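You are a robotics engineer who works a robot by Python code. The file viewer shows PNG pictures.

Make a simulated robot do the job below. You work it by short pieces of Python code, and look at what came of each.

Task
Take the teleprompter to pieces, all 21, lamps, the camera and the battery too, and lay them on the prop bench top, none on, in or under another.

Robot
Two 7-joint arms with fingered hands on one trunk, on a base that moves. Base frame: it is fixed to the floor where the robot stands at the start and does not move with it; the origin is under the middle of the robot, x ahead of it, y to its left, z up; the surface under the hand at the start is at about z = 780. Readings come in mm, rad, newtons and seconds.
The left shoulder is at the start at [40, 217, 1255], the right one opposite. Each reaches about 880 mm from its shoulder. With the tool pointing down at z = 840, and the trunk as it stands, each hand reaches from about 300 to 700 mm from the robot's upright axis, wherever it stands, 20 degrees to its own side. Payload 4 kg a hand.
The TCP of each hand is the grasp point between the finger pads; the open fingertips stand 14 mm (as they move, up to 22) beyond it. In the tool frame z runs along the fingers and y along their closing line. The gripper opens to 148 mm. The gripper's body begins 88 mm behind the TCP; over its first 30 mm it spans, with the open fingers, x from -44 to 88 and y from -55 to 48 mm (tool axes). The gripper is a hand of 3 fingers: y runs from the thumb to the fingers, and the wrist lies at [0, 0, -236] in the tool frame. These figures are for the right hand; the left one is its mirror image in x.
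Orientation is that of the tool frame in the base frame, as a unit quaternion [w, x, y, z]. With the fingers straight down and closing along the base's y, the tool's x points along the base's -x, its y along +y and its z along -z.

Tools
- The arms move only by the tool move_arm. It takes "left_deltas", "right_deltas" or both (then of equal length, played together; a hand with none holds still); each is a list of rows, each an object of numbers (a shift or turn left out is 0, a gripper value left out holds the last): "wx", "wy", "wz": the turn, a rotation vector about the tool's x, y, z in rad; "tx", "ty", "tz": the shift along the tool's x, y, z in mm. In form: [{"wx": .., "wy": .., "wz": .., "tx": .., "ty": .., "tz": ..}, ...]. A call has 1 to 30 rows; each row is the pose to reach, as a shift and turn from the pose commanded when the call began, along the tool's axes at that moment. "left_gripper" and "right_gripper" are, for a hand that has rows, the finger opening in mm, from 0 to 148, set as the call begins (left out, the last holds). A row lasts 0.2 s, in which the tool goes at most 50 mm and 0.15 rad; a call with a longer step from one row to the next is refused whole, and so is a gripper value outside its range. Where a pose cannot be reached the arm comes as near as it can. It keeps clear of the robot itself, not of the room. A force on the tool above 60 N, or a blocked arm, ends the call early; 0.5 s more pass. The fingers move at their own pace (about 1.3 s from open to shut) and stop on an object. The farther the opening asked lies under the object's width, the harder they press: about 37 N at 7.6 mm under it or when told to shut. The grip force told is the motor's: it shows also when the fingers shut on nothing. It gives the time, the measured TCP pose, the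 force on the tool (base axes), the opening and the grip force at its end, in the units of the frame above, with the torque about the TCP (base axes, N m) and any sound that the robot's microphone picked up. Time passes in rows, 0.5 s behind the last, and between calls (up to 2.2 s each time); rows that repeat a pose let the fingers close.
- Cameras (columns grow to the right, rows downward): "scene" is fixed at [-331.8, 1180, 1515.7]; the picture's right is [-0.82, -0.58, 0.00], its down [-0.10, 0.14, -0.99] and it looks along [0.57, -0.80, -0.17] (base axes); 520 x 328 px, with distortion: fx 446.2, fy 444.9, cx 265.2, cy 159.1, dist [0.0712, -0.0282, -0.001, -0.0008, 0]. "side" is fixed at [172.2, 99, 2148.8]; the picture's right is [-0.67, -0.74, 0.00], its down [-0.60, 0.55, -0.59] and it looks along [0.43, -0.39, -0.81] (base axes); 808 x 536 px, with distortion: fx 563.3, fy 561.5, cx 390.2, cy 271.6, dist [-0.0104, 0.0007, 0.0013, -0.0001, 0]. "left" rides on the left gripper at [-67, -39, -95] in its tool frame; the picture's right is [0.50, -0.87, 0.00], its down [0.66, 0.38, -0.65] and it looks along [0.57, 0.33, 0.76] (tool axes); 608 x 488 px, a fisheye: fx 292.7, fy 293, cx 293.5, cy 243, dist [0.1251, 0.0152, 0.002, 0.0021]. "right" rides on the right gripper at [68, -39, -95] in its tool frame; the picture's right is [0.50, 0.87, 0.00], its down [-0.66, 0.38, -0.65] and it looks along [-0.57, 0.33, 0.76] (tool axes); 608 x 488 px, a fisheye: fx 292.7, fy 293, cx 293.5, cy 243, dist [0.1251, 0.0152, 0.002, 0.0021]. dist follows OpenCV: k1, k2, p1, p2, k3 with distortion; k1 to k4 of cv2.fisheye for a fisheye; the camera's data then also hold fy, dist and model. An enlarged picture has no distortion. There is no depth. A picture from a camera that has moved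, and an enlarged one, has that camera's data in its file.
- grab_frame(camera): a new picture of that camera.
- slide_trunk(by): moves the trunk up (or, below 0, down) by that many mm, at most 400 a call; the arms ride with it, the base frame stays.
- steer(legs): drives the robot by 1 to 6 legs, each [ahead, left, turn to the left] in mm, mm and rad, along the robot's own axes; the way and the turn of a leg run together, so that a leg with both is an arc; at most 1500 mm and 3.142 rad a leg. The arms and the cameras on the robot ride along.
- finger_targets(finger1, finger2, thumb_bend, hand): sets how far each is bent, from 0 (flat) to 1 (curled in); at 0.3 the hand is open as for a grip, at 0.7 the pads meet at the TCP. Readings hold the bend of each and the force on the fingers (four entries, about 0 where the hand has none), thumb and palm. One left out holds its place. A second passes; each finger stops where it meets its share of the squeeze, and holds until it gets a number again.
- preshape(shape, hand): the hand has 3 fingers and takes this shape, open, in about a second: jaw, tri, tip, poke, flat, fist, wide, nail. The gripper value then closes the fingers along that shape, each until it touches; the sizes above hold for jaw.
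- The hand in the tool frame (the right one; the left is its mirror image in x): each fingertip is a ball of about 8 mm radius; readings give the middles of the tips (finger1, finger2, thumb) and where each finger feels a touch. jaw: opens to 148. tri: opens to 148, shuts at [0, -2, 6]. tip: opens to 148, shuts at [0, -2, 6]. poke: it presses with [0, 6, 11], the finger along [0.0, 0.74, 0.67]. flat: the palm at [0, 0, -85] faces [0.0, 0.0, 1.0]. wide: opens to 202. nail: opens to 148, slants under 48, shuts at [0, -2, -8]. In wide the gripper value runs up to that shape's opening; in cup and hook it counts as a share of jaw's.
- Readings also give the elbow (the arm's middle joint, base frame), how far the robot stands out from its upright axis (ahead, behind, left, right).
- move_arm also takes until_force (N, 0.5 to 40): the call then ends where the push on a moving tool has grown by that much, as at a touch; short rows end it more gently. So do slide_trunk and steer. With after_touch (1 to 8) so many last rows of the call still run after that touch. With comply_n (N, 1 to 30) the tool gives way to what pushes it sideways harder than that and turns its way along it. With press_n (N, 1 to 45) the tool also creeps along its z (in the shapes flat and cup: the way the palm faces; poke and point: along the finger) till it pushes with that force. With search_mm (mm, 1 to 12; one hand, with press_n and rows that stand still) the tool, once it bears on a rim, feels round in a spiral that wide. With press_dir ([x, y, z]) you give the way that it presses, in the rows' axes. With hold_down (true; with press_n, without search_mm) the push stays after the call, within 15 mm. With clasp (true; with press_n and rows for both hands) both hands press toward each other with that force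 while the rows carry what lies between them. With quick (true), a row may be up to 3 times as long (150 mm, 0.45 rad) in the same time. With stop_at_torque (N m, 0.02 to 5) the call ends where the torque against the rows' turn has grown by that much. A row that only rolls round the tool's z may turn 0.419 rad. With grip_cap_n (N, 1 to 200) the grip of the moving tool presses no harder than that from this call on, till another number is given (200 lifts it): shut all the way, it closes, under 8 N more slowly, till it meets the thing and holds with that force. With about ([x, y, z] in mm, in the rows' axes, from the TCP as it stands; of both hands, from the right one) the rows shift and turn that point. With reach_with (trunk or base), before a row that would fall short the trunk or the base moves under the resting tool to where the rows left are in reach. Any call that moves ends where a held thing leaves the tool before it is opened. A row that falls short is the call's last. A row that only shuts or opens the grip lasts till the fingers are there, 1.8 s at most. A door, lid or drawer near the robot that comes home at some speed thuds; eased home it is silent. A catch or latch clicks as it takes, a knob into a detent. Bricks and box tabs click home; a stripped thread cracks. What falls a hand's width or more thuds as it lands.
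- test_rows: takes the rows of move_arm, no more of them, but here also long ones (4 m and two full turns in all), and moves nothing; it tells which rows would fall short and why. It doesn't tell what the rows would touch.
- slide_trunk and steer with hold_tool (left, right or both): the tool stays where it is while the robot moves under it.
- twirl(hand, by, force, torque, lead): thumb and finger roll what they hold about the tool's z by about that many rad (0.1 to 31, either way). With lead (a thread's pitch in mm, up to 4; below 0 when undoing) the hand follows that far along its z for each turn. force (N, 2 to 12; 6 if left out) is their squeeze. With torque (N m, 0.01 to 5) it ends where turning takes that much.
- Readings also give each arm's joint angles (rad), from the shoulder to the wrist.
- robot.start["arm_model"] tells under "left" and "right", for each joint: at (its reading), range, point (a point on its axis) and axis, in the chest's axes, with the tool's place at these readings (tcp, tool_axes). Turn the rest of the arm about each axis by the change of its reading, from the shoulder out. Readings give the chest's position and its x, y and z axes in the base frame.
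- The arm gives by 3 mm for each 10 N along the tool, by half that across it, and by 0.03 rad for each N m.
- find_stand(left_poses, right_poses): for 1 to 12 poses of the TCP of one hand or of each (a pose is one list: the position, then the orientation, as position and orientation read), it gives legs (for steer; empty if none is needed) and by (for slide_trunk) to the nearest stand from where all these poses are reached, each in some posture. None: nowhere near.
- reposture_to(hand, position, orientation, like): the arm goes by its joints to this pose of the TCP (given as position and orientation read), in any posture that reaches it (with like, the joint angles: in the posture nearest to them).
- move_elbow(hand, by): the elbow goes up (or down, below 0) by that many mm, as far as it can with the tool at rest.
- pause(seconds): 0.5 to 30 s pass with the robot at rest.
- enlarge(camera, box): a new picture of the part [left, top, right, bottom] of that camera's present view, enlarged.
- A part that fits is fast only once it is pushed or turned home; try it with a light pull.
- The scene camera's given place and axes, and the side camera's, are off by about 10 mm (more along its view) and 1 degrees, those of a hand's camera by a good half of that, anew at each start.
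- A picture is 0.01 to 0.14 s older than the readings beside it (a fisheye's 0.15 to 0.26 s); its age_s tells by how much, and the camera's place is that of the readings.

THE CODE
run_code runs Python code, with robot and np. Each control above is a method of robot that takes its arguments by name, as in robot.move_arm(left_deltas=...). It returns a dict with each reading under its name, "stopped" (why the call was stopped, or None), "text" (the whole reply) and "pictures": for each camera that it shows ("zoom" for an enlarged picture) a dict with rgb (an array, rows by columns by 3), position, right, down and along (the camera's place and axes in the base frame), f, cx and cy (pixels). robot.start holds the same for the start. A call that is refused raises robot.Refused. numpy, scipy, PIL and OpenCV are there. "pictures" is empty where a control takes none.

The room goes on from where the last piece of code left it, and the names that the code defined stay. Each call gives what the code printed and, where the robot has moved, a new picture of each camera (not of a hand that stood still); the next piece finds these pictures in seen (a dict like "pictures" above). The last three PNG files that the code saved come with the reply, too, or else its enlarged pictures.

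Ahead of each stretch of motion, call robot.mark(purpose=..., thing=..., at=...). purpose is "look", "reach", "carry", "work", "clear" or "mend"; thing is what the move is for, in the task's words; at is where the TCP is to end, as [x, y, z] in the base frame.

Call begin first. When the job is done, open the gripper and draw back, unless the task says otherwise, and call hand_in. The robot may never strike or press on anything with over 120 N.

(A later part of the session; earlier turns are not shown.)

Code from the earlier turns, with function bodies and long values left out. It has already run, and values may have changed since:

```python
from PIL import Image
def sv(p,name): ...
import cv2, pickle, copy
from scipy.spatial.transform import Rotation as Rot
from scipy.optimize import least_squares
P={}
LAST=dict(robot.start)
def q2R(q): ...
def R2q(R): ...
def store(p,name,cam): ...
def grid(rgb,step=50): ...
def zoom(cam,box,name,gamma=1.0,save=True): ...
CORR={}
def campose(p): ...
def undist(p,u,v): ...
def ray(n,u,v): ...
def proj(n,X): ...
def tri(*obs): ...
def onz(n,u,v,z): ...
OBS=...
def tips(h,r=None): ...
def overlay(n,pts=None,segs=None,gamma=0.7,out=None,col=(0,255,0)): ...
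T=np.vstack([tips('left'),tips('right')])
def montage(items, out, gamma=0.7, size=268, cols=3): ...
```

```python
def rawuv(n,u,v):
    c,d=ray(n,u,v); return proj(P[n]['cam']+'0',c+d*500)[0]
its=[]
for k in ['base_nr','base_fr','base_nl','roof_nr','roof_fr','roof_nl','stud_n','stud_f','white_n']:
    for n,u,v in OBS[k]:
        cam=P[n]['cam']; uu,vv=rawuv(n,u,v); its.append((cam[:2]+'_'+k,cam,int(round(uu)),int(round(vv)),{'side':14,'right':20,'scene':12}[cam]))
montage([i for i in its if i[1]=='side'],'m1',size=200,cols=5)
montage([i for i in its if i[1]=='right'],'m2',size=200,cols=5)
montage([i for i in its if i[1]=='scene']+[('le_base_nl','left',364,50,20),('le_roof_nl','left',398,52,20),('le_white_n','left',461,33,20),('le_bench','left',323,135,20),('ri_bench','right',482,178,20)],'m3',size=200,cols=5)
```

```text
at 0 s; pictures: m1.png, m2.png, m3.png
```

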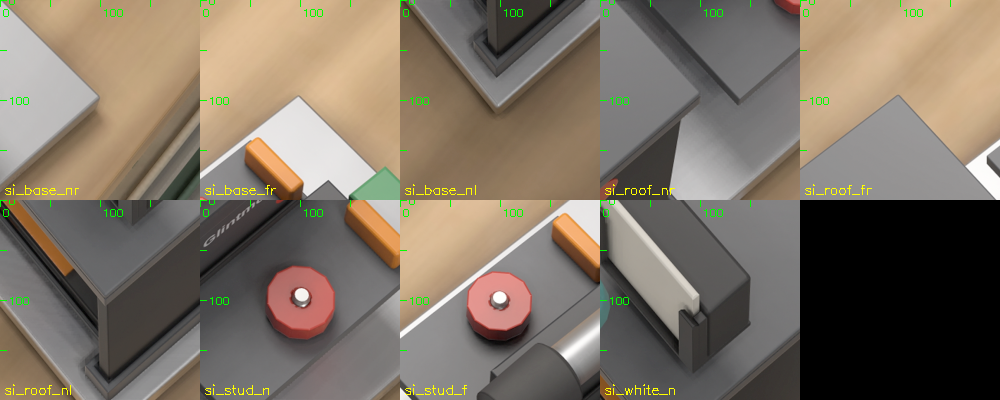

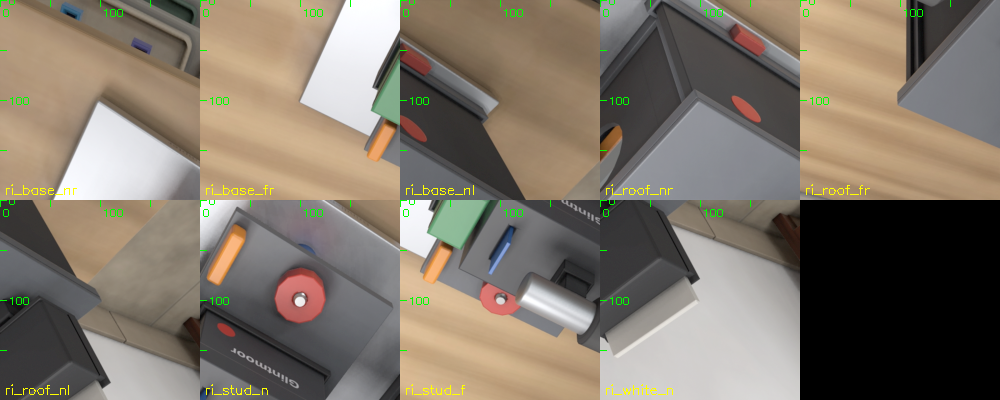

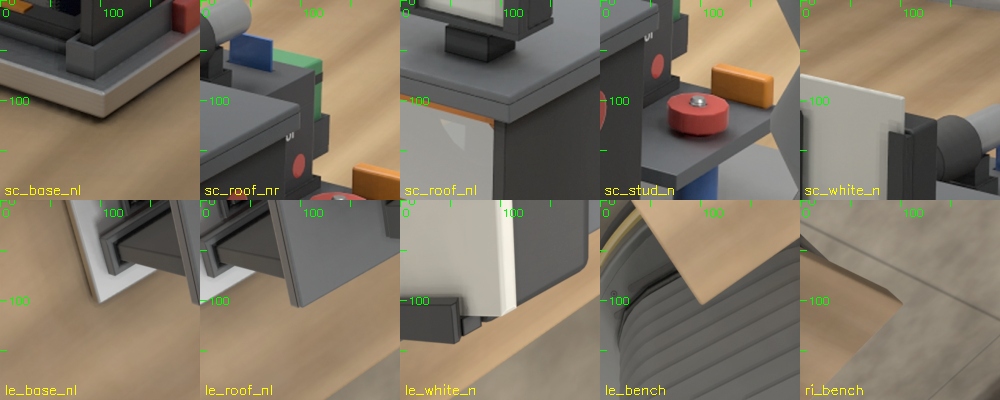

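```python
BA={
'base_nr':[('si_base_nr',99,97),('ri_base_nr',99,101)],
'base_fr':[('si_base_fr',98,96),('ri_base_fr',100,101)],
'base_nl':[('si_base_nl',98,107),('ri_base_nl',99,103),('sc_base_nl',104,94),('le_base_nl',101,102)],
'roof_nr':[('si_roof_nr',99,94),('ri_roof_nr',99,101),('sc_roof_nr',100,104)],
'roof_fr':[('si_roof_fr',98,95),('ri_roof_fr',98,104)],
'roof_nl':[('si_roof_nl',104,101),('ri_roof_nl',100,102),('sc_roof_nl',110,101),('le_roof_nl',100,107)],
'stud_n':[('si_stud_n',102,95),('ri_stud_n',100,102),('sc_stud_n',98,97)],
'stud_f':[('si_stud_f',100,97),('ri_stud_f',101,100)],
'white_n':[('si_white_n',97,98),('ri_white_n',97,102),('sc_white_n',103,97),('le_white_n',109,109)],
'bench_nl':[('le_bench',102,104),('ri_bench',103,102)],
}
TL=tips('left');TR=tips('right')
FIX=[('sr_f2',127,172,TR[1],1.5),('sr_f1',137,160,TR[0],1.5),('sl_th',165,168,TL[2],1.5),('sl_f2',156,183,TL[1],1.5),
     ('cl_f1',146,196,TL[0],1.5),('cl_f2',159,209,TL[1],1.5),
     ('rt_f2',145,84,TR[1],1.5),('lt_f2',157,97,TL[1],1.5)]
# distal joint pins, side facing the camera: (picture,u,v,hand,finger)
PINS=[('rt_th',150,148,'right',2),('rt_f1',165,156,'right',0),('lt_f1',158,161,'left',0),('lt_th',136,163,'left',2)]
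START=dict(robot.start)
cams=['side','scene','left','right']
def pinpos(h,f,g):
    t=np.array(START[h+'_fingertips'][f]); e=t.copy(); e[2]=0; e/=np.linalg.norm(e)
    n=np.array([-e[1],e[0],0]); camd=np.array([68 if h=='right' else -67,-39,0])
    if n@camd<0:n=-n
    x=t+e*g[0]+n*g[1]+np.array([0,0,g[2]])
    return np.array(START[h+'_position'])+q2R(START[h+'_orientation'])@x
def perp(n,u,v,X):
    c,d=ray(n,u,v); R,_=campose(P[n]); e=np.cross(d,X-c)
    a=np.cross(d,R[:,0]); a/=np.linalg.norm(a); b=np.cross(d,a); return [e@a,e@b]
def runBA():
    keys=list(BA)
    x0=np.r_[np.concatenate([np.r_[CORR.get(c,(np.zeros(3),np.zeros(3)))[0],CORR.get(c,(np.zeros(3),np.zeros(3)))[1]] for c in cams]),[0,9,-19],np.concatenate([tri(*BA[k])[0] for k in keys])]
    def res(x):
        r=[]
        for i,c in enumerate(cams):
            CORR[c]=(x[6*i:6*i+3],x[6*i+3:6*i+6]); s=1 if i<2 else .6
            r+=list(x[6*i:6*i+3]/(0.0175*s))+list(x[6*i+3:6*i+6]/(np.array([10,10,20])*s))
        g=x[24:27]; r+=list((g-[0,9,-19])/[2,1.5,2])
        X={k:x[27+3*i:30+3*i] for i,k in enumerate(keys)}
        for k in keys:
            for n,u,v in BA[k]: r+=[e/0.7 for e in perp(n,u,v,X[k])]
        for n,u,v,Y,s in FIX: r+=[e/s for e in perp(n,u,v,Y)]
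        for n,u,v,h,f in PINS: r+=[e/0.7 for e in perp(n,u,v,pinpos(h,f,g))]
        for grp in (['base_nr','base_fr','base_nl'],['roof_nr','roof_fr','roof_nl'],['stud_n','stud_f']):
            for k in grp[1:]: r.append((X[k][2]-X[grp[0]][2])/0.4)
            if len(grp)==3:
                a=X[grp[1]]-X[grp[0]];b=X[grp[2]]-X[grp[0]]; r.append(a@b/np.linalg.norm(b)/0.5)
        r.append((X['bench_nl'][2]-780)/6)
        return np.array(r)
    s=least_squares(res,x0,x_scale=np.r_[np.tile([.01]*3+[10]*3,4),np.ones(len(x0)-24)*5],loss='soft_l1'); res(s.x)
    print('cost',s.cost,'pin',s.x[24:27])
    for c in cams: print(c,np.degrees(CORR[c][0]).round(2).tolist(),CORR[c][1])
    X={k:s.x[27+3*i:30+3*i] for i,k in enumerate(keys)}
    for k in keys: print(k,X[k],tri(*BA[k])[1])
    print([np.round(np.hypot(*perp(n,u,v,Y)),1) for n,u,v,Y,_ in FIX])
    return X
XB=runBA()
```

```text
cost 12.5853023894437 pin [ -1.8   7.7 -19.3]
side [-0.28, 0.14, -0.12] [-0.4  0.4 -1.7]
scene [0.19, 0.53, -0.34] [-10.5  -8.5   8.8]
left [-0.31, 0.1, -0.16] [ 2.4  2.1 -1.7]
right [-0.27, -1.03, -0.4] [-8.   0.6 14.4]
base_nr [ 425.6 -484.   795.1] [0. 0.]
base_fr [ 639.6 -490.6  795. ] [0.1 0.1]
base_nl [ 436.7 -126.   795.1] [0.1 0.1 0.2 0.1]
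roof_nr [ 441.3 -281.5  938.1] [0.5 0.5 0.3]
roof_fr [ 637.5 -287.5  938.2] [0.2 0.2]
roof_nl [ 445.9 -132.8  937.9] [0.6 1.  0.7 0.2]
stud_n [ 468.6 -378.6  857.5] [0.3 0.  0.3]
stud_f [ 604.3 -382.9  857.5] [0.2 0.2]
white_n [ 458.5 -160.2 1021.9] [0.3 0.2 0.1 0.4]
bench_nl [343.1 -17.8 776.3] [0. 0.]
[np.float64(2.4), np.float64(2.2), np.float64(3.0), np.float64(1.2), np.float64(0.6), np.float64(0.4), np.float64(0.4), np.float64(0.3)]
at 0 s; pictures: none, as the robot has not moved
```

```python
YAW=-0.031; ORG=np.array([538.2,-308.3,0])
def RL(): return Rot.from_rotvec([0,0,YAW]).as_matrix()
def W(a): return np.array(a,float)@RL().T+ORG
def L(X): return (np.array(X,float)-ORG)@RL()
def tl(*o):
    X,e=tri(*o); return L(X),e
def lz(n,u,v,z): return L(onz(n,u,v,z))
def lp(n,u,v,ax,val):
    c,d=ray(n,u,v); c=L(c); d=d@RL(); return c+d*(val-c[ax])/d[ax]
for k in XB: print(k,L(XB[k]))
zoom('scene',[257,210,317,250],'C3',0.55)
zoom('side',[328,368,418,452],'S4',0.55)
zoom('right',[335,230,450,345],'R2',0.55)
```

```text
base_nr [-107.1 -179.1  795.1]
base_fr [ 107.  -179.1  795. ]
base_nl [-107.1  179.   795.1]
roof_nr [-97.7  23.8 938.1]
roof_fr [ 98.6  23.8 938.2]
roof_nl [-97.7 172.5 937.9]
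stud_n [-67.4 -72.4 857.5]
stud_f [ 68.4 -72.5 857.5]
white_n [ -84.3  145.6 1021.9]
bench_nl [-204.1  284.3  776.3]
at 0 s; pictures: C3.png, S4.png, R2.png
```

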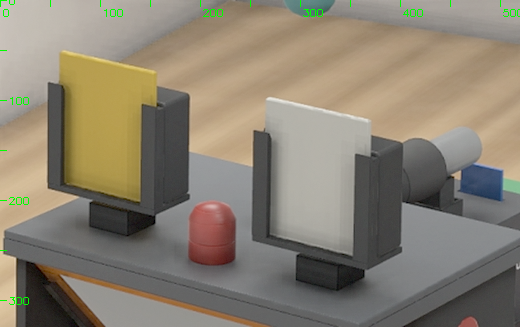

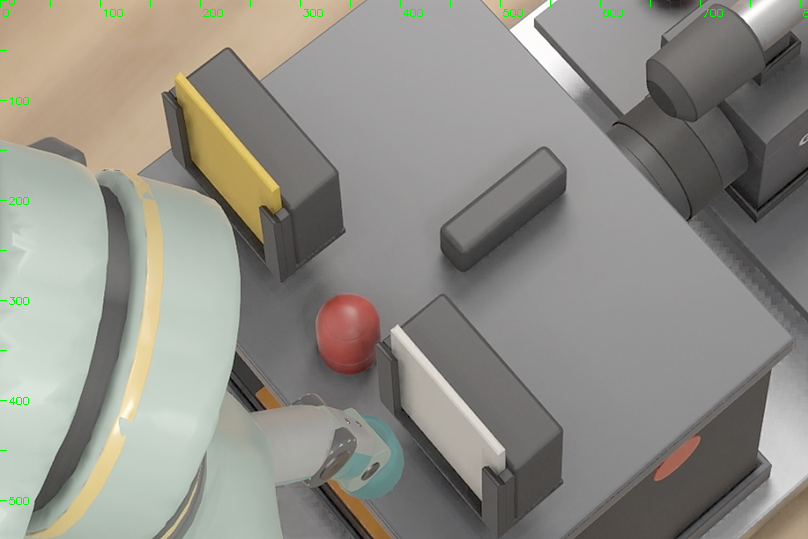

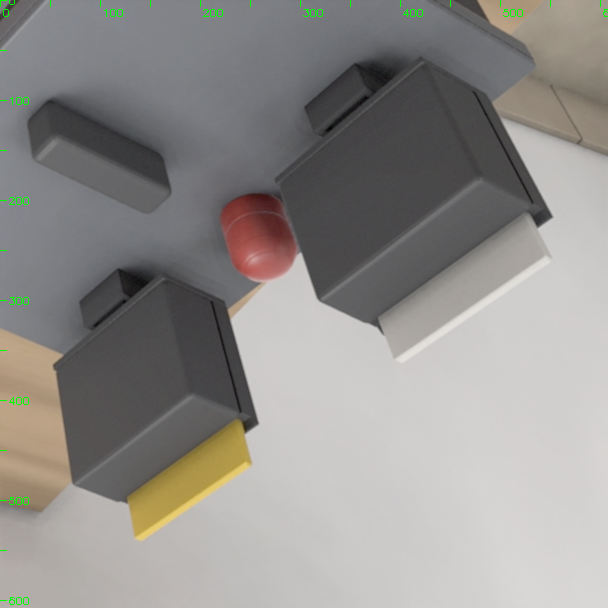

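```python
print('white near top front',*tl(('S4',500,457),('R2',552,260),('C3',368,122)))
print('white far top front',*tl(('S4',391,329),('R2',401,363),('C3',265,99)))
print('white near top back',lz('S4',506,452,1022))
print('yel near',*tl(('S4',275,193),('R2',252,464),('C3',154,72)))
print('yel far',*tl(('S4',176,76),('R2',139,541),('C3',60,52)))
print('lampW back near top',*tl(('S4',563,431),('R2',481,177),('C3',402,143)))
print('lampW back far top',*tl(('S4',444,293),('R2',319,300)))
print('lampW back near bot',*tl(('S4',563,484),('R2',422,58),('C3',402,250)))
print('lampW front near top',*tl(('S4',498,478),('R2',552,216),('C3',369,155)))
print('lampW front near bot',*tl(('S4',500,536),('C3',367,264)))
print('lampY back near top',*tl(('S4',338,173),('R2',191,394),('C3',190,94)))
print('lampY back far top',*tl(('S4',229,46),('R2',73,484)))
print('socket W front near bot',lz('C3',337,290,938),'far',lz('C3',297,281,938),'back near',lz('C3',364,279,938))
print('socket W back near top/bot',*tl(('R2',357,63),('C3',364,279)))
print('tally top',*tl(('S4',348,318),('R2',266,256),('C3',212,203)))
print('tally bottom',lz('C3',189,257,938),lz('C3',235,257,938))
print('handle top corners',*tl(('S4',545,146),('R2',32,160)),*tl(('S4',567,168),('R2',48,136)),*tl(('S4',462,250),('R2',172,192)),*tl(('S4',440,229),('R2',150,214)))
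zoom('side',[398,335,478,415],'S5',0.55)
zoom('right',[220,120,340,245],'R3',0.55)
zoom('scene',[293,218,335,262],'C4',0.55)
```

```text
white near top front [ -84.7  146.9 1021.5] [0.2 0.2 0.2]
white far top front [ -30.3  147.  1021.5] [0.7 0.7 0.2]
white near top back [ -84.8  144.4 1022. ]
yel near [  31.   146.5 1022. ] [0.2 0.2 0.1]
yel far [  85.5  146.2 1021.8] [0.4 0.6 0.9]
lampW back near top [ -87.8  122.6 1006. ] [0.5 0.9 0.4]
lampW back far top [ -27.5  122.3 1006.9] [0.5 0.5]
lampW back near bot [-88.5 122.2 956.3] [0.2 0.4 0.3]
lampW front near top [ -87.4  149.4 1007.7] [1.7 1.9 0.5]
lampW front near bot [-87.9 150.  957.9] [0.4 0.4]
lampY back near top [  28.2  122.3 1006.2] [0.6 0.2 0.5]
lampY back far top [  88.5  122.2 1007.3] [0.4 0.4]
socket W front near bot [-65.9 140.1 938. ] far [-45.6 141.7 938. ] back near [-68. 121. 938.]
socket W back near top/bot [-69.  122.5 938.6] [0. 0.]
tally top [  0.2 141.6 962.7] [1.  2.6 2. ]
tally bottom [ 10.4 146.2 938. ] [ -6.2 133.3 938. ]
handle top corners [  6.5  48.5 957.9] [0. 0.] [ -3.9  47.4 956.3] [0.3 0.3] [ -5.1  96.1 957.9] [1. 1.] [  6.2  96.8 958. ] [0.6 0.6]
at 0 s; pictures: S5.png, R3.png, C4.png
```

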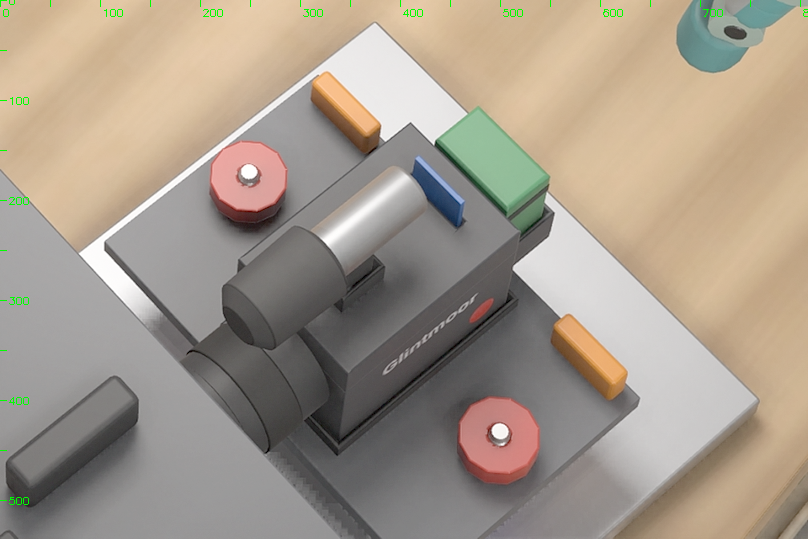

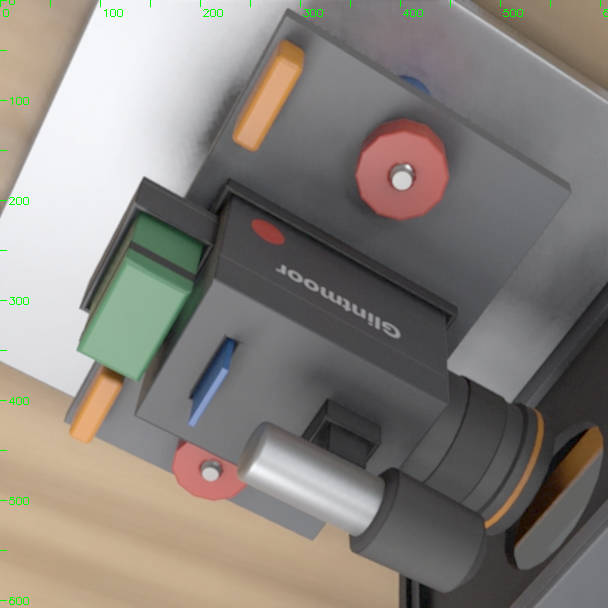

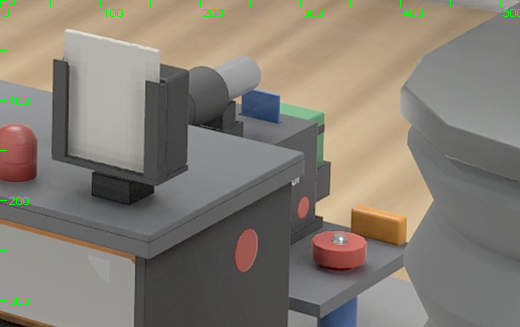

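```python
print('cam top near rear',*tl(('S5',519,231),('R3',214,258),('C4',316,120)))
print('cam top far rear',*tl(('S5',410,123),('R3',136,414)))
print('cam top near front',*tl(('S5',347,371),('R3',447,403)))
print('card near top',*tl(('S5',463,200),('R3',226,363),('C4',279,95)))
print('card far top',*tl(('S5',418,157),('R3',191,425),('C4',242,90)))
print('batt top far rear',*tl(('S5',478,106),('R3',78,349)))
print('batt top near rear',*tl(('S5',551,178),('R3',127,250),('C4',324,112)))
print('batt top near front',*tl(('S5',508,211),('R3',191,286)))
print('batt top far front',*tl(('S5',435,143),('R3',136,381)))
print('holder top near rear',*tl(('S5',553,214),('R3',137,206),('C4',330,163)),'bot',*tl(('S5',552,236),('R3',144,177),('C4',329,193)))
print('plate near front',*tl(('R3',570,192),('C4',323,305)),'near rear',*tl(('R3',289,16),('S5',639,398)),'far front',*tl(('S5',105,244),('R3',314,540)))
print('rim near rear',*tl(('S5',517,297),('R3',227,186),('C4',322,217)),'near front',*tl(('S5',340,446),('R3',456,316)))
print('tab near top',*tl(('S5',568,314),('R3',233,138),('C4',360,206)),*tl(('S5',628,372),('R3',283,54),('C4',406,217)))
print('knob top centre',*tl(('S5',499,436),('R3',402,174),('C4',340,242)))
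print('knob edge',lz('S5',458,436,853),lz('S5',540,436,853))
print('mic rear end',lp('S5',409,188,0,0),lp('R3',254,454,0,0),lp('C4',249,73,0,0))
print('mic foam rear/front',lp('S5',316,259,0,0),lp('S5',246,319,0,0),lp('R3',375,508,0,0))
print('mic socket',*tl(('S5',384,266),('R3',327,416)),*tl(('S5',342,300),('R3',381,443)))
print('lens front',lp('R3',541,415,0,-20),lp('R3',486,528,0,0))
for nm,c in [('farleft',(205,389)),('farright',(452,173)),('nearright',(610,265))]: print('bench',nm,onz('side0',*c,781))
print('bench farleft',*tri(('side0',205,389),('scene0',165,277)))
print('bench near edge',onz('right0',100,0,781),onz('right0',440,153,781),onz('S1',440,539,781),onz('S1',808,62,781))
print('shelf front left',*tri(('side0',204,297),('scene0',206,113)),'front right',*tri(('side0',531,37),('scene0',317,104)))
print('tray left',*tri(('side0',537,203),('side0',537,203),('scene0',317,160)))
zoom('side',[400,150,808,420],'S6',0.7)
zoom('scene',[150,0,520,328],'C5',0.7)
```

```text
cam top near rear [ -28.4 -116.4  900.3] [1.6 4.5 3.1]
cam top far rear [  29.5 -114.7  901.7] [0.2 0.2]
cam top near front [-27.4 -30.7 901.7] [0.7 0.7]
card near top [ -10.9 -101.4  917.2] [0.9 1.5 0.7]
card far top [  13.3 -100.9  916.2] [0.8 0.7 0.6]
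batt top far rear [  19.6 -140.3  897.6] [0.3 0.3]
batt top near rear [ -18.7 -140.6  897.7] [0.2 1.6 1.5]
batt top near front [ -18.2 -119.4  896.2] [0.7 0.7]
batt top far front [  20.3 -118.9  896.5] [0.8 0.8]
holder top near rear [ -20.9 -142.8  868.6] [0.5 0.7 0.3] bot [ -21.5 -143.6  850.3] [1.  0.1 0.9]
plate near front [-87.5 -18.5 840.1] [0.2 0.2] near rear [ -87.3 -126.8  840.1] [0.4 0.4] far front [ 87.5 -17.2 840.8] [0.4 0.4]
rim near rear [ -30.5 -118.4  845.6] [0.2 0.3 0.2] near front [-31.6 -27.6 848. ] [0.2 0.2]
tab near top [ -50.2 -125.   854.6] [0.5 0.1 0.4] [ -80.7 -124.5  855.3] [0.5 1.  0.9]
knob top centre [-67.5 -72.7 853.4] [0.2 0.5 0.3]
knob edge [-57.6 -61.3 853. ] [-76.9 -83.9 853. ]
mic rear end [  0.  -82.8 936.3] [  0.  -83.2 936.1] [  0.  -85.2 932.5]
mic foam rear/front [  0.  -38.  939.9] [  0.   -5.4 936.8] [  0.  -40.2 933.1]
mic socket [ -9.3 -64.4 912.4] [0.3 0.3] [ -9.2 -44.2 911.9] [0.4 0.4]
lens front [-20.   16.7 860.1] [  0.    3.3 913.8]
bench farleft [936.8  49.5 781. ]
bench farright [1058.8 -996.2  781. ]
bench nearright [  465.9 -1069.7   781. ]
bench farleft [939.9  48.7 773.8] [0.9 0.9]
bench near edge [ 411.9 -760.7  781. ] [ 357.8 -142.8  781. ] [ 360.4 -176.   781. ] [ 431.1 -700.9  781. ]
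shelf front left [ 736.5    1.3 1411. ] [17. 17.] front right [ 830.1 -942.  1415.8] [3.8 3.8]
tray left [ 638.8 -755.2 1157.9] [34.2 34.2 68.4]
at 0 s; pictures: S6.png, C5.png
```

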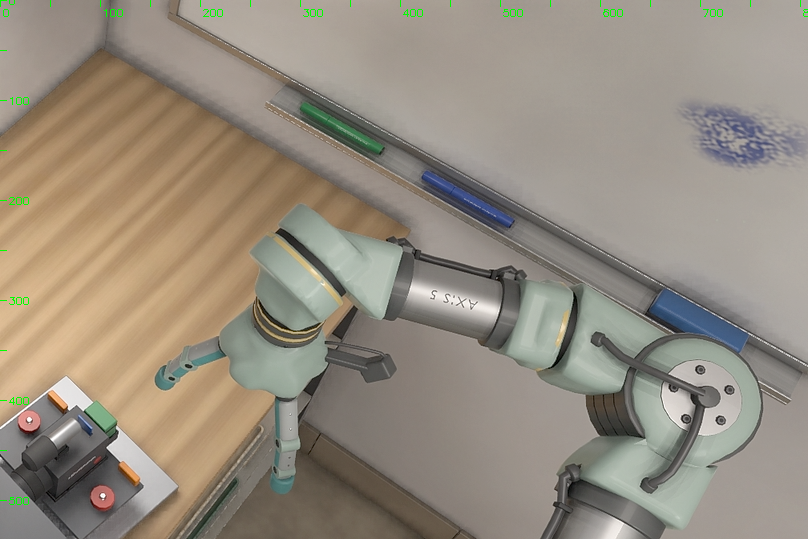

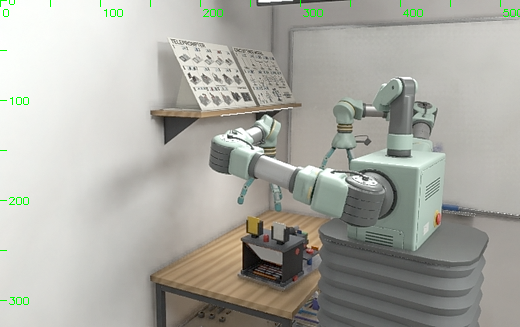

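```python
AM=robot.start['arm_model']
def rv(v): return Rot.from_rotvec(v).as_matrix()
def rod(a,t):
    K=np.array([[0,-a[2],a[1]],[a[2],0,-a[0]],[-a[1],a[0],0]]); return np.eye(3)+np.sin(t)*K+(1-np.cos(t))*K@K
MM={}
for h in AM:
    m=AM[h]; ax=np.array(m['axis']); ax/=np.linalg.norm(ax,axis=1)[:,None]
    U,_,Vt=np.linalg.svd(np.array(m['tool_axes']).T)
    MM[h]=dict(q0=np.array(m['at']),ax=ax,pt=np.array(m['point']),tcp=np.array(m['tcp']),R=U@Vt,lim=np.array(m['range']))
def fk(h,q,ch):
    m=MM[h]; R=ch[1].copy(); t=ch[0].copy(); pts=[];axs=[]
    for i in range(7):
        pts.append(R@m['pt'][i]+t); axs.append(R@m['ax'][i])
        Ri=rod(m['ax'][i],q[i]-m['q0'][i]); t=t+R@(m['pt'][i]-Ri@m['pt'][i]); R=R@Ri
    return R@m['tcp']+t,R@m['R'],np.array(pts),np.array(axs)
def chest(r=None):
    r=r or LAST; U,_,Vt=np.linalg.svd(np.array(r['chest axes']).T); return np.array(r['chest position'],float),U@Vt
for h in MM:
    p,R,pts,_=fk(h,LAST[h+'_joint angles'],chest()); print(h,p,LAST[h+'_position'],pts[3],LAST[h+'_elbow'])
def ik(h,p,R,q,ch,it=60,qref=None):
    q=np.array(q,float); lim=MM[h]['lim']
    for k in range(it):
        pp,RR,pts,axs=fk(h,q,ch)
        e=np.r_[(p-pp)/300,Rot.from_matrix(R@RR.T).as_rotvec()]
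        J=np.vstack([np.cross(axs,pp-pts).T/300,axs.T])
        Jp=J.T@np.linalg.inv(J@J.T+1e-3*np.eye(6))
        mid=lim.mean(1); half=(lim[:,1]-lim[:,0])/2; x=(q-mid)/half
        g=-0.15*x**5
        if qref is not None: g=g+0.05*(qref-q)
        dq=Jp@e+(np.eye(7)-np.linalg.pinv(J)@J)@g*(k<it-10)
        n=np.abs(dq).max()
        if n>0.3: dq*=0.3/n
        q=np.clip(q+dq,lim[:,0]+.02,lim[:,1]-.02)
        if np.linalg.norm(e)<1e-3 and n<2e-3: break
    pp,RR,pts,axs=fk(h,q,ch)
    return q,np.linalg.norm(p-pp),np.linalg.norm(Rot.from_matrix(R@RR.T).as_rotvec()),pts
BO=np.array([343.,-18,0]); BA_=np.radians(6.6)
ES=np.array([np.sin(BA_),-np.cos(BA_),0]); ED=np.array([np.cos(BA_),np.sin(BA_),0]); EZ=np.array([0,0,1.])
def B(s,d,z=0): return BO+s*ES+d*ED+z*EZ
def Bi(X): X=np.array(X)-BO; return np.stack([X@ES,X@ED,X@EZ],-1)
def ori(ydeg,tilt=0):
    # ydeg: world heading of the tool's +y (finger side) with the hand upright; tilt>0 swings the tips away from the finger side (fingers end underneath)
    a=np.radians(ydeg); y=np.array([np.cos(a),np.sin(a),0]); z=-EZ; x=np.cross(y,z)
    R=np.c_[x,y,z]; return R@rv([np.radians(tilt),0,0])
print(ori(180,55).round(2).tolist())
def stance(s0,dz,d0=-300): 
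    return B(s0,d0,1253.3+dz)+ED*4,rv([0,0,BA_])
Y0=np.degrees(YAW)
tests={'left':[('filtW',W([-57,145,1023]),ori(270+Y0)),('filtY',W([58,145,1023]),ori(270+Y0)),
 ('lay1',B(60,330,810),ori(186,52)),('lay2',B(55,60,810),ori(140,52)),('lay3',B(60,470,810),ori(186,52)),('tally',B(60,40,800),ori(186)),
 ('glass',W([0,160,915]),ori(90+Y0,45)),('glassout',W([0,270,1025]),ori(90+Y0,45)),('glasslay',B(500,400,800),ori(160,55)),
 ('farwall',W([90,98,920]),ori(180+Y0)),('farlay',B(280,430,800),ori(180,55)),('tablet',W([0,98,810]),ori(90+Y0))],
 'right':[('mic',W([0,-60,940]),ori(180+Y0)),('batt',W([0,-146,890]),ori(90+Y0)),('knobf',W([68,-72,856]),ori(180+Y0)),('roof',W([0,72,952]),ori(180+Y0)),
 ('backwall',W([0,30,920]),ori(270+Y0)),('nearwall',W([-90,98,920]),ori(180+Y0)),('lay',B(700,430,800),ori(186,55)),('lay2',B(900,430,800),ori(165,55)),('v1',B(950,200,800),ori(180)),('v2',B(620,300,800),ori(180)),('v3',B(600,60,800),ori(180))]}
for s0,dz in [(380,-120)]:
  ch=stance(s0,dz); print(ch[0])
  for h in tests:
    q=np.array(LAST[h+'_joint angles'])
    for nm,p,R in tests[h]:
        q1,ep,er,pts=ik(h,p,R,q,ch,it=150)
        print(h,nm,'err',round(ep,1),round(er,2),np.round(q1,2).tolist(),'elb',Bi(pts[3]),'reach',round(np.linalg.norm(pts[5]-pts[1])))
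```

```text
left [ 446.9  -17.7 1141.2] [452.8, -19.5, 1139.9] [ 394.4  253.9 1336.1] [396.0, 253.8, 1338.2]
right [ 357.4 -428.8 1191.7] [362.0, -431.9, 1189.9] [ 102.3 -542.7 1408.4] [102.9, -541.1, 1407.4]
[[-0.0, -0.57, 0.82], [-1.0, 0.0, -0.0], [0.0, -0.82, -0.57]]
[  92.6 -429.5 1133.3]
left filtW err 0.0 0.0 [1.98, 0.82, -1.71, 2.0, -1.89, 1.97, 1.95] elb [ -84.6   -9.8 1238.5] reach 406
left filtY err 0.0 0.0 [1.95, 0.59, -1.8, 1.5, -1.88, 1.93, 1.67] elb [ -18.2   38.5 1245.9] reach 516
left lay1 err 39.1 0.22 [1.1, 0.97, -1.49, 1.8, -2.84, 1.01, 1.02] elb [-123.9  -54.  1032.2] reach 451
left lay2 err 0.0 0.0 [0.51, 1.62, -1.27, 2.19, -1.06, 0.09, -1.07] elb [-205.2 -247.9 1128. ] reach 357
left lay3 err 0.0 0.0 [1.24, 0.65, -1.56, 1.09, -2.6, 0.64, 0.76] elb [ -34.4   33.2 1035.7] reach 583
left tally err 0.0 0.0 [1.3, 1.21, -1.63, 2.28, -2.36, 1.68, 0.58] elb [-169.8 -109.5 1089.8] reach 332
left glass err 0.0 0.0 [1.23, 0.99, -1.22, 1.56, -1.5, 1.61, -1.72] elb [-128.5  -45.7 1069.3] reach 503
left glassout err 0.0 0.0 [1.63, 1.04, -1.48, 1.22, -1.49, 2.04, -2.12] elb [-139.3  -51.5 1150. ] reach 564
left glasslay err 3.7 0.03 [1.35, -0.01, -1.92, 1.08, -2.84, 0.72, 1.23] elb [ 194.5   93.1 1045.2] reach 584
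left farwall err 0.0 0.0 [1.74, 0.47, -1.8, 1.42, -1.93, 1.74, 0.25] elb [  23.2   74.8 1184.9] reach 529
left farlay err 24.6 0.16 [1.53, 0.28, -2.23, 1.34, -2.84, 0.84, 1.69] elb [  84.2   96.  1102.1] reach 545
left tablet err 0.0 0.0 [1.54, 0.62, -1.82, 1.82, -2.13, 1.57, -0.97] elb [ -27.3   53.  1117. ] reach 448
right mic err 149.2 0.38 [-1.13, 2.55, 1.24, 1.84, -1.71, 1.46, 1.23] elb [ 775.3   30.9 1262.5] reach 443
right batt err 85.4 0.23 [-1.13, 2.55, 1.07, 1.96, -1.75, 1.31, 2.8] elb [ 777.    31.9 1257.8] reach 414
right knobf err 193.3 0.43 [-1.13, 2.55, 1.04, 1.67, -1.65, 1.23, 1.12] elb [ 777.4   32.  1256.9] reach 481
right roof err 278.1 0.64 [-1.13, 2.55, 1.3, 1.69, -1.67, 1.45, 1.35] elb [ 774.9   30.5 1264.2] reach 475
right backwall err 243.6 0.58 [-1.13, 2.55, 1.24, 1.76, -1.7, 1.39, -0.21] elb [ 775.3   30.9 1262.5] reach 461
right nearwall err 295.6 0.74 [-1.13, 2.55, 1.32, 1.94, -1.75, 1.35, 1.74] elb [ 774.8   30.3 1264.7] reach 420
right lay err 220.0 0.4 [-1.13, 2.44, 0.73, 1.51, -2.84, 0.61, 2.0] elb [ 814.5   12.4 1239.8] reach 512
right lay2 err 226.6 0.38 [-1.13, 2.37, 0.53, 1.21, -2.84, 0.47, 2.16] elb [ 837.    -3.  1228.7] reach 566
right v1 err 49.5 0.09 [-1.13, 2.34, 0.15, 1.04, -0.8, 1.01, -0.52] elb [ 853.7  -16.1 1218.3] reach 589
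right v2 err 137.2 0.27 [-1.13, 2.55, 0.66, 1.28, -1.27, 1.05, 0.38] elb [ 783.7   31.8 1247.4] reach 554
right v3 err 4.2 0.01 [-1.13, 2.55, 0.54, 2.27, -2.03, 0.88, 1.46] elb [ 786.    31.2 1245. ] reach 336
at 0 s; pictures: none, as the robot has not moved
```

```python
def sub1(a,u,v):
    u=u-a*(a@u); v=v-a*(a@v); return np.arctan2(a@np.cross(u,v),u@v)
def dec3(a1,a2,a3,R):
    v=R@a3; c=a1@a2
    al=(c*(a2@a3)-a1@v)/(c*c-1); be=(c*(a1@v)-a2@a3)/(c*c-1); n=np.cross(a1,a2)
    g2=(1-al*al-be*be-2*al*be*c)/(n@n)
    if g2<0: return []
    out=[]
    for s in(1,-1):
        z=al*a1+be*a2+s*np.sqrt(g2)*n
        t2=sub1(a2,a3,z); t1=sub1(a1,z,v)
        R3=(rod(a1,t1)@rod(a2,t2)).T@R; x=np.cross(a3,a2)
        out.append(np.array([t1,t2,sub1(a3,x,R3@x)]))
    return out
def wrapto(q,mid): return (q-mid+np.pi)%(2*np.pi)-np.pi+mid
for h in MM:
    m=MM[h]; qs=np.linspace(0.2,2.513,200)
    m['q4tab']=qs; m['dtab']=np.array([np.linalg.norm(m['pt'][3]+rod(m['ax'][3],x-m['q0'][3])@(m['pt'][5]-m['pt'][3])-m['pt'][1]) for x in qs])
    m['wl']=m['R'].T@(m['pt'][5]-m['tcp'])
def aik(h,p,R,ch,psi):
    # psi: elbow swivel, 0 = straight down, 90 deg = outward, more = up
    m=MM[h]; Rc=ch[1].T@R; Wc=ch[1].T@(p-ch[0])+Rc@m['wl']; S=m['pt'][1]; d=np.linalg.norm(Wc-S)
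    if d>m['dtab'].max() or d<m['dtab'].min(): return []
    i0=m['dtab'].argmax(); q4=np.interp(-d,-m['dtab'][i0:],m['q4tab'][i0:]); R4=rod(m['ax'][3],q4-m['q0'][3])
    W0=m['pt'][3]+R4@(m['pt'][5]-m['pt'][3])-S; E0=m['pt'][3]-S
    def fr(w,e):
        w=w/np.linalg.norm(w); e=e-w*(w@e); e/=np.linalg.norm(e); return np.c_[w,e,np.cross(w,e)]
    w=(Wc-S)/d; dn=-EZ+w*w[2]; dn/=np.linalg.norm(dn); o=np.cross(w,dn)*(1 if h=='left' else -1)
    R123=fr(w,dn*np.cos(psi)+o*np.sin(psi))@fr(W0,E0).T
    out=[]
    for a in dec3(*m['ax'][:3],R123):
        for b in dec3(*m['ax'][4:],(R123@R4).T@Rc@m['R'].T):
            q=wrapto(m['q0']+np.r_[a,q4-m['q0'][3],b],m['lim'].mean(1))
            out.append(q)
    return out
def margin(h,q): return np.minimum(q-MM[h]['lim'][:,0],MM[h]['lim'][:,1]-q).min()
def scan(h,p,R,ch):
    o=[]
    for ps in range(20,161,10):
        for q in aik(h,p,R,ch,np.radians(ps)):
            if q[5]>0.35 and q[1]<1.45 and margin(h,q)>0.12: o.append((ps,q))
    return o
def report(tests,ch):
  for h in tests:
    for nm,p,R in tests[h]:
        o=scan(h,p,R,ch)
        if not o: print(h,nm,'none'); continue
        ps,q=min(o,key=lambda x:abs(x[0]-100)); pts=fk(h,q,ch)[2]
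        print(h[0],nm,[o[0][0],o[-1][0]],ps,np.round(q,2).tolist(),'elb',Bi(pts[3]).round(),'r',round(np.linalg.norm(pts[5]-pts[1])))
for h in MM:
    for ps in range(60,170,10):
        for q in aik(h,np.array(LAST[h+'_position']),q2R(LAST[h+'_orientation']),chest(),np.radians(ps)):
            if np.abs(q-LAST[h+'_joint angles']).max()<0.2: print(h,ps,q.round(2).tolist())
for s0,dz in [(380,-120),(380,-220)]:
    print(s0,dz); report(tests,stance(s0,dz))
```

```text
left 90 [1.77, 0.17, -1.45, 1.61, -2.1, 2.13, -0.84]
left 100 [1.88, 0.18, -1.6, 1.61, -1.89, 1.93, -0.76]
right 100 [-0.26, 1.99, 0.47, 1.92, -1.76, 1.95, 1.44]
right 110 [-0.16, 2.11, 0.26, 1.92, -1.59, 1.76, 1.46]
380 -120
l filtW [70, 120] 100 [2.07, 0.8, -1.83, 2.0, -1.81, 1.86, 1.97] elb [ -82.  -16. 1258.] r 406
l filtY [70, 130] 100 [1.93, 0.59, -1.78, 1.5, -1.91, 1.95, 1.66] elb [ -19.   39. 1242.] r 516
left lay1 none
l lay2 [20, 100] 100 [-0.78, 1.28, 0.29, 2.19, -1.68, 0.53, -0.78] elb [-191. -308. 1044.] r 357
l lay3 [70, 130] 100 [1.32, 0.64, -1.72, 1.09, -2.58, 0.59, 0.89] elb [ -34.   39. 1052.] r 583
l tally [80, 110] 100 [1.42, 1.2, -1.78, 2.28, -2.32, 1.61, 0.62] elb [-169. -105. 1104.] r 332
l glass [30, 120] 100 [1.61, 1.0, -1.81, 1.56, -1.13, 1.35, -1.8] elb [-131.  -39. 1136.] r 503
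l glassout [50, 110] 100 [1.91, 1.02, -1.97, 1.22, -1.18, 1.87, -2.18] elb [-136.  -55. 1195.] r 564
left glasslay none
l farwall [70, 130] 100 [1.72, 0.47, -1.76, 1.42, -1.97, 1.77, 0.24] elb [  22.   75. 1179.] r 529
left farlay none
l tablet [70, 130] 100 [1.54, 0.62, -1.82, 1.82, -2.13, 1.58, -0.97] elb [ -27.   53. 1116.] r 448
r mic [70, 150] 100 [1.75, 0.22, -1.68, 1.71, -1.95, 1.78, 1.07] elb [ 643.   97. 1198.] r 471
r batt [70, 140] 100 [1.69, 0.45, -1.76, 1.92, -2.03, 1.68, 2.67] elb [ 725.   80. 1170.] r 424
r knobf [70, 140] 100 [1.6, 0.21, -1.77, 1.47, -2.02, 1.66, 0.89] elb [ 642.  102. 1141.] r 521
r roof [70, 140] 100 [1.74, -0.16, -1.64, 1.24, -1.96, 1.85, 0.94] elb [ 507.   90. 1193.] r 561
r backwall [70, 150] 100 [1.7, -0.03, -1.69, 1.43, -1.97, 1.77, -0.53] elb [ 552.  100. 1179.] r 529
r nearwall [70, 120] 100 [1.7, -0.24, -1.66, 1.45, -1.97, 1.77, 1.27] elb [ 479.   84. 1180.] r 525
right lay none
right lay2 none
r v1 [20, 120] 100 [1.39, 1.09, -1.64, 1.03, -1.99, 1.59, -0.42] elb [ 904.  -68. 1099.] r 591
r v2 [30, 130] 100 [1.48, 0.54, -1.76, 1.18, -2.01, 1.58, 0.29] elb [ 757.   66. 1102.] r 570
r v3 [80, 120] 100 [1.48, 0.9, -1.84, 2.27, -2.32, 1.61, 1.05] elb [ 861.  -12. 1105.] r 336
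380 -220
l filtW [80, 130] 100 [2.26, 0.74, -1.81, 1.82, -1.73, 2.07, 1.77] elb [ -65.  -35. 1212.] r 447
l filtY [80, 130] 100 [2.09, 0.52, -1.76, 1.31, -1.93, 2.2, 1.44] elb [   4.   29. 1194.] r 548
left lay1 none
l lay2 [20, 90] 90 [-1.03, 1.28, 0.84, 2.33, -1.66, 0.79, -0.67] elb [-195. -322.  973.] r 319
l lay3 [70, 130] 100 [1.52, 0.71, -1.77, 1.24, -2.44, 0.75, 0.76] elb [ -54.   35. 1015.] r 560
l tally [70, 110] 100 [1.97, 1.2, -2.06, 2.34, -2.05, 1.68, 0.58] elb [-170. -111. 1082.] r 317
l glass [40, 110] 100 [1.91, 0.99, -1.94, 1.56, -1.05, 1.47, -1.77] elb [-129.  -46. 1098.] r 502
l glassout [60, 110] 100 [2.13, 0.93, -2.07, 1.09, -1.19, 2.1, -2.24] elb [-117.  -52. 1149.] r 583
l glasslay [100, 140] 100 [1.5, 0.05, -1.81, 1.25, -2.73, 0.89, 1.03] elb [ 172.  104. 1003.] r 558
l farwall [70, 130] 100 [1.88, 0.44, -1.73, 1.35, -1.94, 1.97, 0.09] elb [  31.   66. 1136.] r 543
left farlay none
l tablet [70, 130] 100 [1.74, 0.63, -1.78, 1.86, -1.99, 1.72, -1.04] elb [ -32.   47. 1082.] r 439
r mic [70, 150] 100 [1.91, 0.21, -1.59, 1.62, -1.88, 1.96, 0.92] elb [ 640.   82. 1156.] r 490
r batt [70, 140] 100 [1.87, 0.45, -1.68, 1.88, -1.88, 1.83, 2.55] elb [ 725.   67. 1134.] r 433
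r knobf [70, 140] 100 [1.76, 0.22, -1.69, 1.46, -1.95, 1.83, 0.8] elb [ 643.   96. 1101.] r 522
r roof [80, 140] 100 [1.89, -0.18, -1.54, 1.11, -1.98, 2.08, 0.76] elb [ 499.   74. 1148.] r 579
r backwall [70, 160] 100 [1.85, -0.04, -1.58, 1.35, -1.94, 1.97, -0.67] elb [ 549.   88. 1136.] r 542
r nearwall [80, 130] 100 [1.86, -0.24, -1.52, 1.37, -1.93, 1.97, 1.13] elb [ 479.   72. 1137.] r 538
r lay [100, 110] 100 [1.48, 0.82, -1.76, 1.48, -2.74, 0.82, 1.01] elb [ 841.    8. 1007.] r 518
r lay2 [90, 130] 100 [1.45, 0.92, -1.71, 1.17, -2.63, 0.78, 0.95] elb [ 867.  -18. 1002.] r 572
r v1 [70, 120] 100 [1.74, 1.11, -1.88, 1.09, -1.98, 1.77, -0.47] elb [ 909.  -75. 1059.] r 582
r v2 [70, 130] 100 [1.67, 0.56, -1.77, 1.23, -1.98, 1.76, 0.23] elb [ 764.   62. 1063.] r 562
r v3 [70, 120] 100 [1.79, 0.91, -1.85, 2.32, -2.05, 1.68, 1.0] elb [ 864.  -18. 1082.] r 321
at 0 s; pictures: none, as the robot has not moved
```

```python
def best(h,p,R,ch,lo=70,hi=120):
    b=None
    for ps in range(lo,hi+1,10):
        for q in aik(h,p,R,ch,np.radians(ps)):
            if q[5]>0 and q[1]<1.5:
                sc=min(margin(h,q),q[5]-0.3,q[3]-0.6)
                if b is None or sc>b[0]: b=(sc,ps,q)
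    return b
def layscan(h,ch,ss,ds,tilt=58):
    for d in ds:
        row=[]
        for s in ss:
            ok=[]
            for hd in range(-90,91,15):   # pointing direction relative to the bench depth axis, + = left
                b=best(h,B(s,d,830),ori(186.6+hd,tilt),ch)
                if b and b[0]>0.2: ok.append(hd)
            row.append('%9s'%(f'{ok[0]}..{ok[-1]}' if ok else '-'))
        print('d',d,' '.join(row))
for s0,dz in [(380,-200),(380,-260)]:
    ch=stance(s0,dz); print(s0,dz)
    print('left s=',[40,150,300,450,600]); layscan('left',ch,[40,150,300,450,600],[100,200,300,380,440,500])
    print('right s=',[400,550,700,850,1000]); layscan('right',ch,[400,550,700,850,1000],[200,300,380,440,500])
```

```text
380 -200
left s= [40, 150, 300, 450, 600]
d 100  -90..-45  -90..-60  -90..-75  -90..-75  -90..-30
d 200  -90..-30  -90..-45  -90..-60    -90..0  -90..-75
d 300   -75..60   -90..45   -90..30   -90..15  -75..-60
d 380   -45..75   -60..60   -75..45  -75..-45  -60..-45
d 440  -30..-15   -45..45  -60..-30  -45..-30         -
d 500   -15..30  -30..-15   -30..15         -         -
right s= [400, 550, 700, 850, 1000]
d 200     0..90    45..90    30..90   -60..75   -90..30
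d 300   -30..90   -30..90   -45..75   -75..45   -90..15
d 380   -30..75   -60..75   -75..45   -75..30    -15..0
d 440    30..60   -45..45    15..30     0..15         -
d 500     0..30   -30..30     0..15  -30..-15         -
380 -260
left s= [40, 150, 300, 450, 600]
d 100  -90..-45  -90..-75  -90..-90  -90..-75  -90..-75
d 200  -90..-30  -90..-45  -90..-60    -90..0  -90..-75
d 300   -75..45   -90..30   -90..15   -90..15  -90..-45
d 380   -45..75   -60..60   -75..45  -75..-45  -60..-30
d 440   -30..60   -45..45  -60..-30    -60..0         -
d 500   -15..30   -30..30   -30..15  -15..-15         -
right s= [400, 550, 700, 850, 1000]
d 200     0..90    45..90    30..90   -60..75   -75..30
d 300   -15..90   -15..90   -45..75   -60..45   -90..15
d 380   -45..75   -60..75   -75..60   -75..30    -60..0
d 440    30..60   -45..60   -60..45   -60..15  -30..-30
d 500     0..30   -30..30   -30..15  -30..-15         -
at 0 s; pictures: none, as the robot has not moved
```

```python
zoom('right',[130,0,520,180],'R4',0.6)
zoom('side',[390,370,590,536],'S7',0.6)
zoom('left',[230,60,500,440],'L1',0.6)
```

```text
at 0 s; pictures: R4.png, S7.png, L1.png
```

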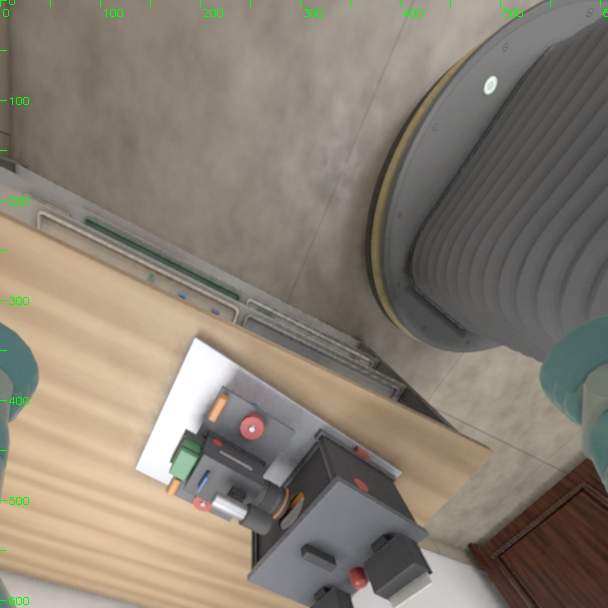

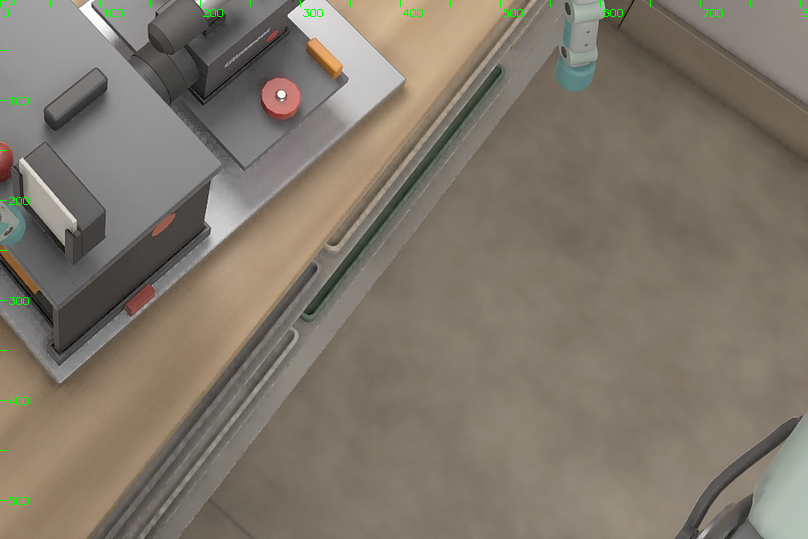

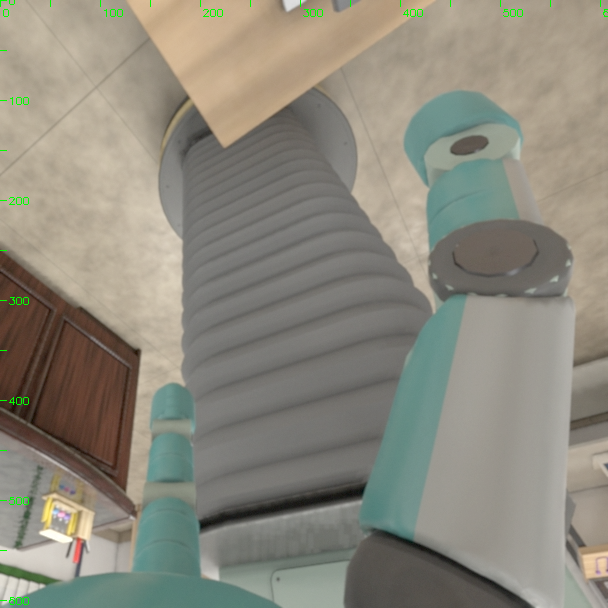

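```python
for nm,o in {'beige L':[('R4',237,323),('S7',333,251)],'green L':[('R4',241,298),('S7',309,320)],'green R':[('R4',87,219),('S7',503,70)],'grey R':[('R4',247,314),('S7',318,267)],'grey2 R':[('R4',249,301),('S7',298,334)]}.items():
    X,e=tri(*o); print(nm,Bi(X),e)
for z in (100,150,200): print('low shelf edge z',z,Bi(onz('R4',180,257,z)),Bi(onz('S7',340,340,z)),Bi(onz('S7',500,130,z)))
for z in (30,100): print('base rim',[np.round(np.linalg.norm(onz('R4',u,v,z)[:2])) for u,v in [(366,240),(385,160),(440,70),(385,310)]])
print('platform',*tri(('C1',407,85),('L1',430,305)), tri(('scene0',334,229),('left0',470,252)))
```

```text
beige L [420.7  30.4 517.8] [10.3 10.3]
green L [424.8  25.  288.4] [3.5 3.5]
green R [770.4  24.2 306.7] [1.9 1.9]
grey R [409.   25.1 484.2] [0.2 0.2]
grey2 R [405.4  23.7 291.9] [2.5 2.5]
low shelf edge z 100 [603.6  30.7 100. ] [486.5   0.9 100. ] [806.   3. 100.]
low shelf edge z 150 [597.   25.7 150. ] [471.3  -3.  150. ] [783.   -0.9 150. ]
low shelf edge z 200 [590.3  20.7 200. ] [456.1  -6.8 200. ] [760.   -4.8 200. ]
base rim [np.float64(259.0), np.float64(262.0), np.float64(281.0), np.float64(263.0)]
base rim [np.float64(276.0), np.float64(276.0), np.float64(283.0), np.float64(271.0)]
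platform [ 301.6 -110.3 1057.9] [6.5 6.5] (array([ 298.8, -112.5, 1055.1]), array([6., 6.]))
at 0 s; pictures: none, as the robot has not moved
```

```python
print('floor line',[Bi(onz('S7',u,v,0)) for u,v in [(618,27),(808,157)]], 'skirt top',[Bi(onz('S7',u,v,90)) for u,v in [(636,3),(808,118)]])
def ons(n,u,v,s):
    c,d=ray(n,u,v); return Bi(c+d*(s-Bi(c)[0])/(d@ES))
for s in (1070,1090): print(s,'tray back',ons('S6',285,85,s),ons('S6',805,368,s),'front',ons('S6',266,107,s-60),ons('S6',790,403,s-60),'scene',ons('scene0',490,213,s-60))
def pose(h,r=None):
    r=r or LAST; return np.array(r[h+'_position'],float),q2R(r[h+'_orientation'])
def torows(h,poses,ref=None):
    p0,R0=ref or pose(h); rows=[]
    for p,R in poses:
        t=R0.T@(p-p0); w=Rot.from_matrix(R0.T@R).as_rotvec()
        rows.append(dict(tx=float(t[0]),ty=float(t[1]),tz=float(t[2]),wx=float(w[0]),wy=float(w[1]),wz=float(w[2])))
    return rows
r=robot.test_rows(right_deltas=torows('right',[(np.array([420,-300,1190.]),ori(135)),(np.array([450,-220,1190.]),ori(173))]))
print(r['text'])
r=robot.test_rows(right_deltas=torows('right',[(np.array([420,-330,1000.]),ori(135)),(np.array([450,-100,1000.]),ori(173))]))
print(r['text']); print(r.keys())
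```

```text
floor line [array([1067.7,  -26. ,    0. ]), array([1072.2, -292.6,    0. ])] skirt top [array([1059.8,  -31.2,   90. ]), array([1065.1, -263.6,   90. ])]
1070 tray back [1070.   271.3  905.2] [1070.  -493.   920.3] front [1010.   267.7  907.1] [1010.  -496.5  916.5] scene [1010.  -477.8  932.5]
1090 tray back [1090.   278.4  884.6] [1090.  -498.6  900. ] front [1030.   275.1  885.4] [1030.  -502.4  895. ] scene [1030.  -477.4  927.4]
every row is in reach
right fingertips at the last pose, as now bent (base frame): [[400.0, -284.0, 1185.0], [417.0, -143.0, 1185.0], [531.0, -228.0, 1185.0]]
right hand would fall short: row 2 (row 2: joint 1, 2 at its end (1 is at the shoulder); short by 71.0 mm and 0.209 rad; no clear posture reaches the last pose from here; it does with the base 100.0 mm ahead and 0.0 to the left; it does with the tool turned by [-0.035, -0.262, 0.0] rad about the base axes; with reach_with the robot looks for a place from which the rows are in reach)
right fingertips at the last pose, as now bent (base frame): [[400.0, -164.0, 995.0], [417.0, -23.0, 994.0], [531.0, -108.0, 995.0]]
dict_keys(['stopped', 'text', 'right hand would fall short', 'right fingertips at the last pose, as now bent (base frame)', 'pictures'])
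at 0 s; pictures: scene, side
```

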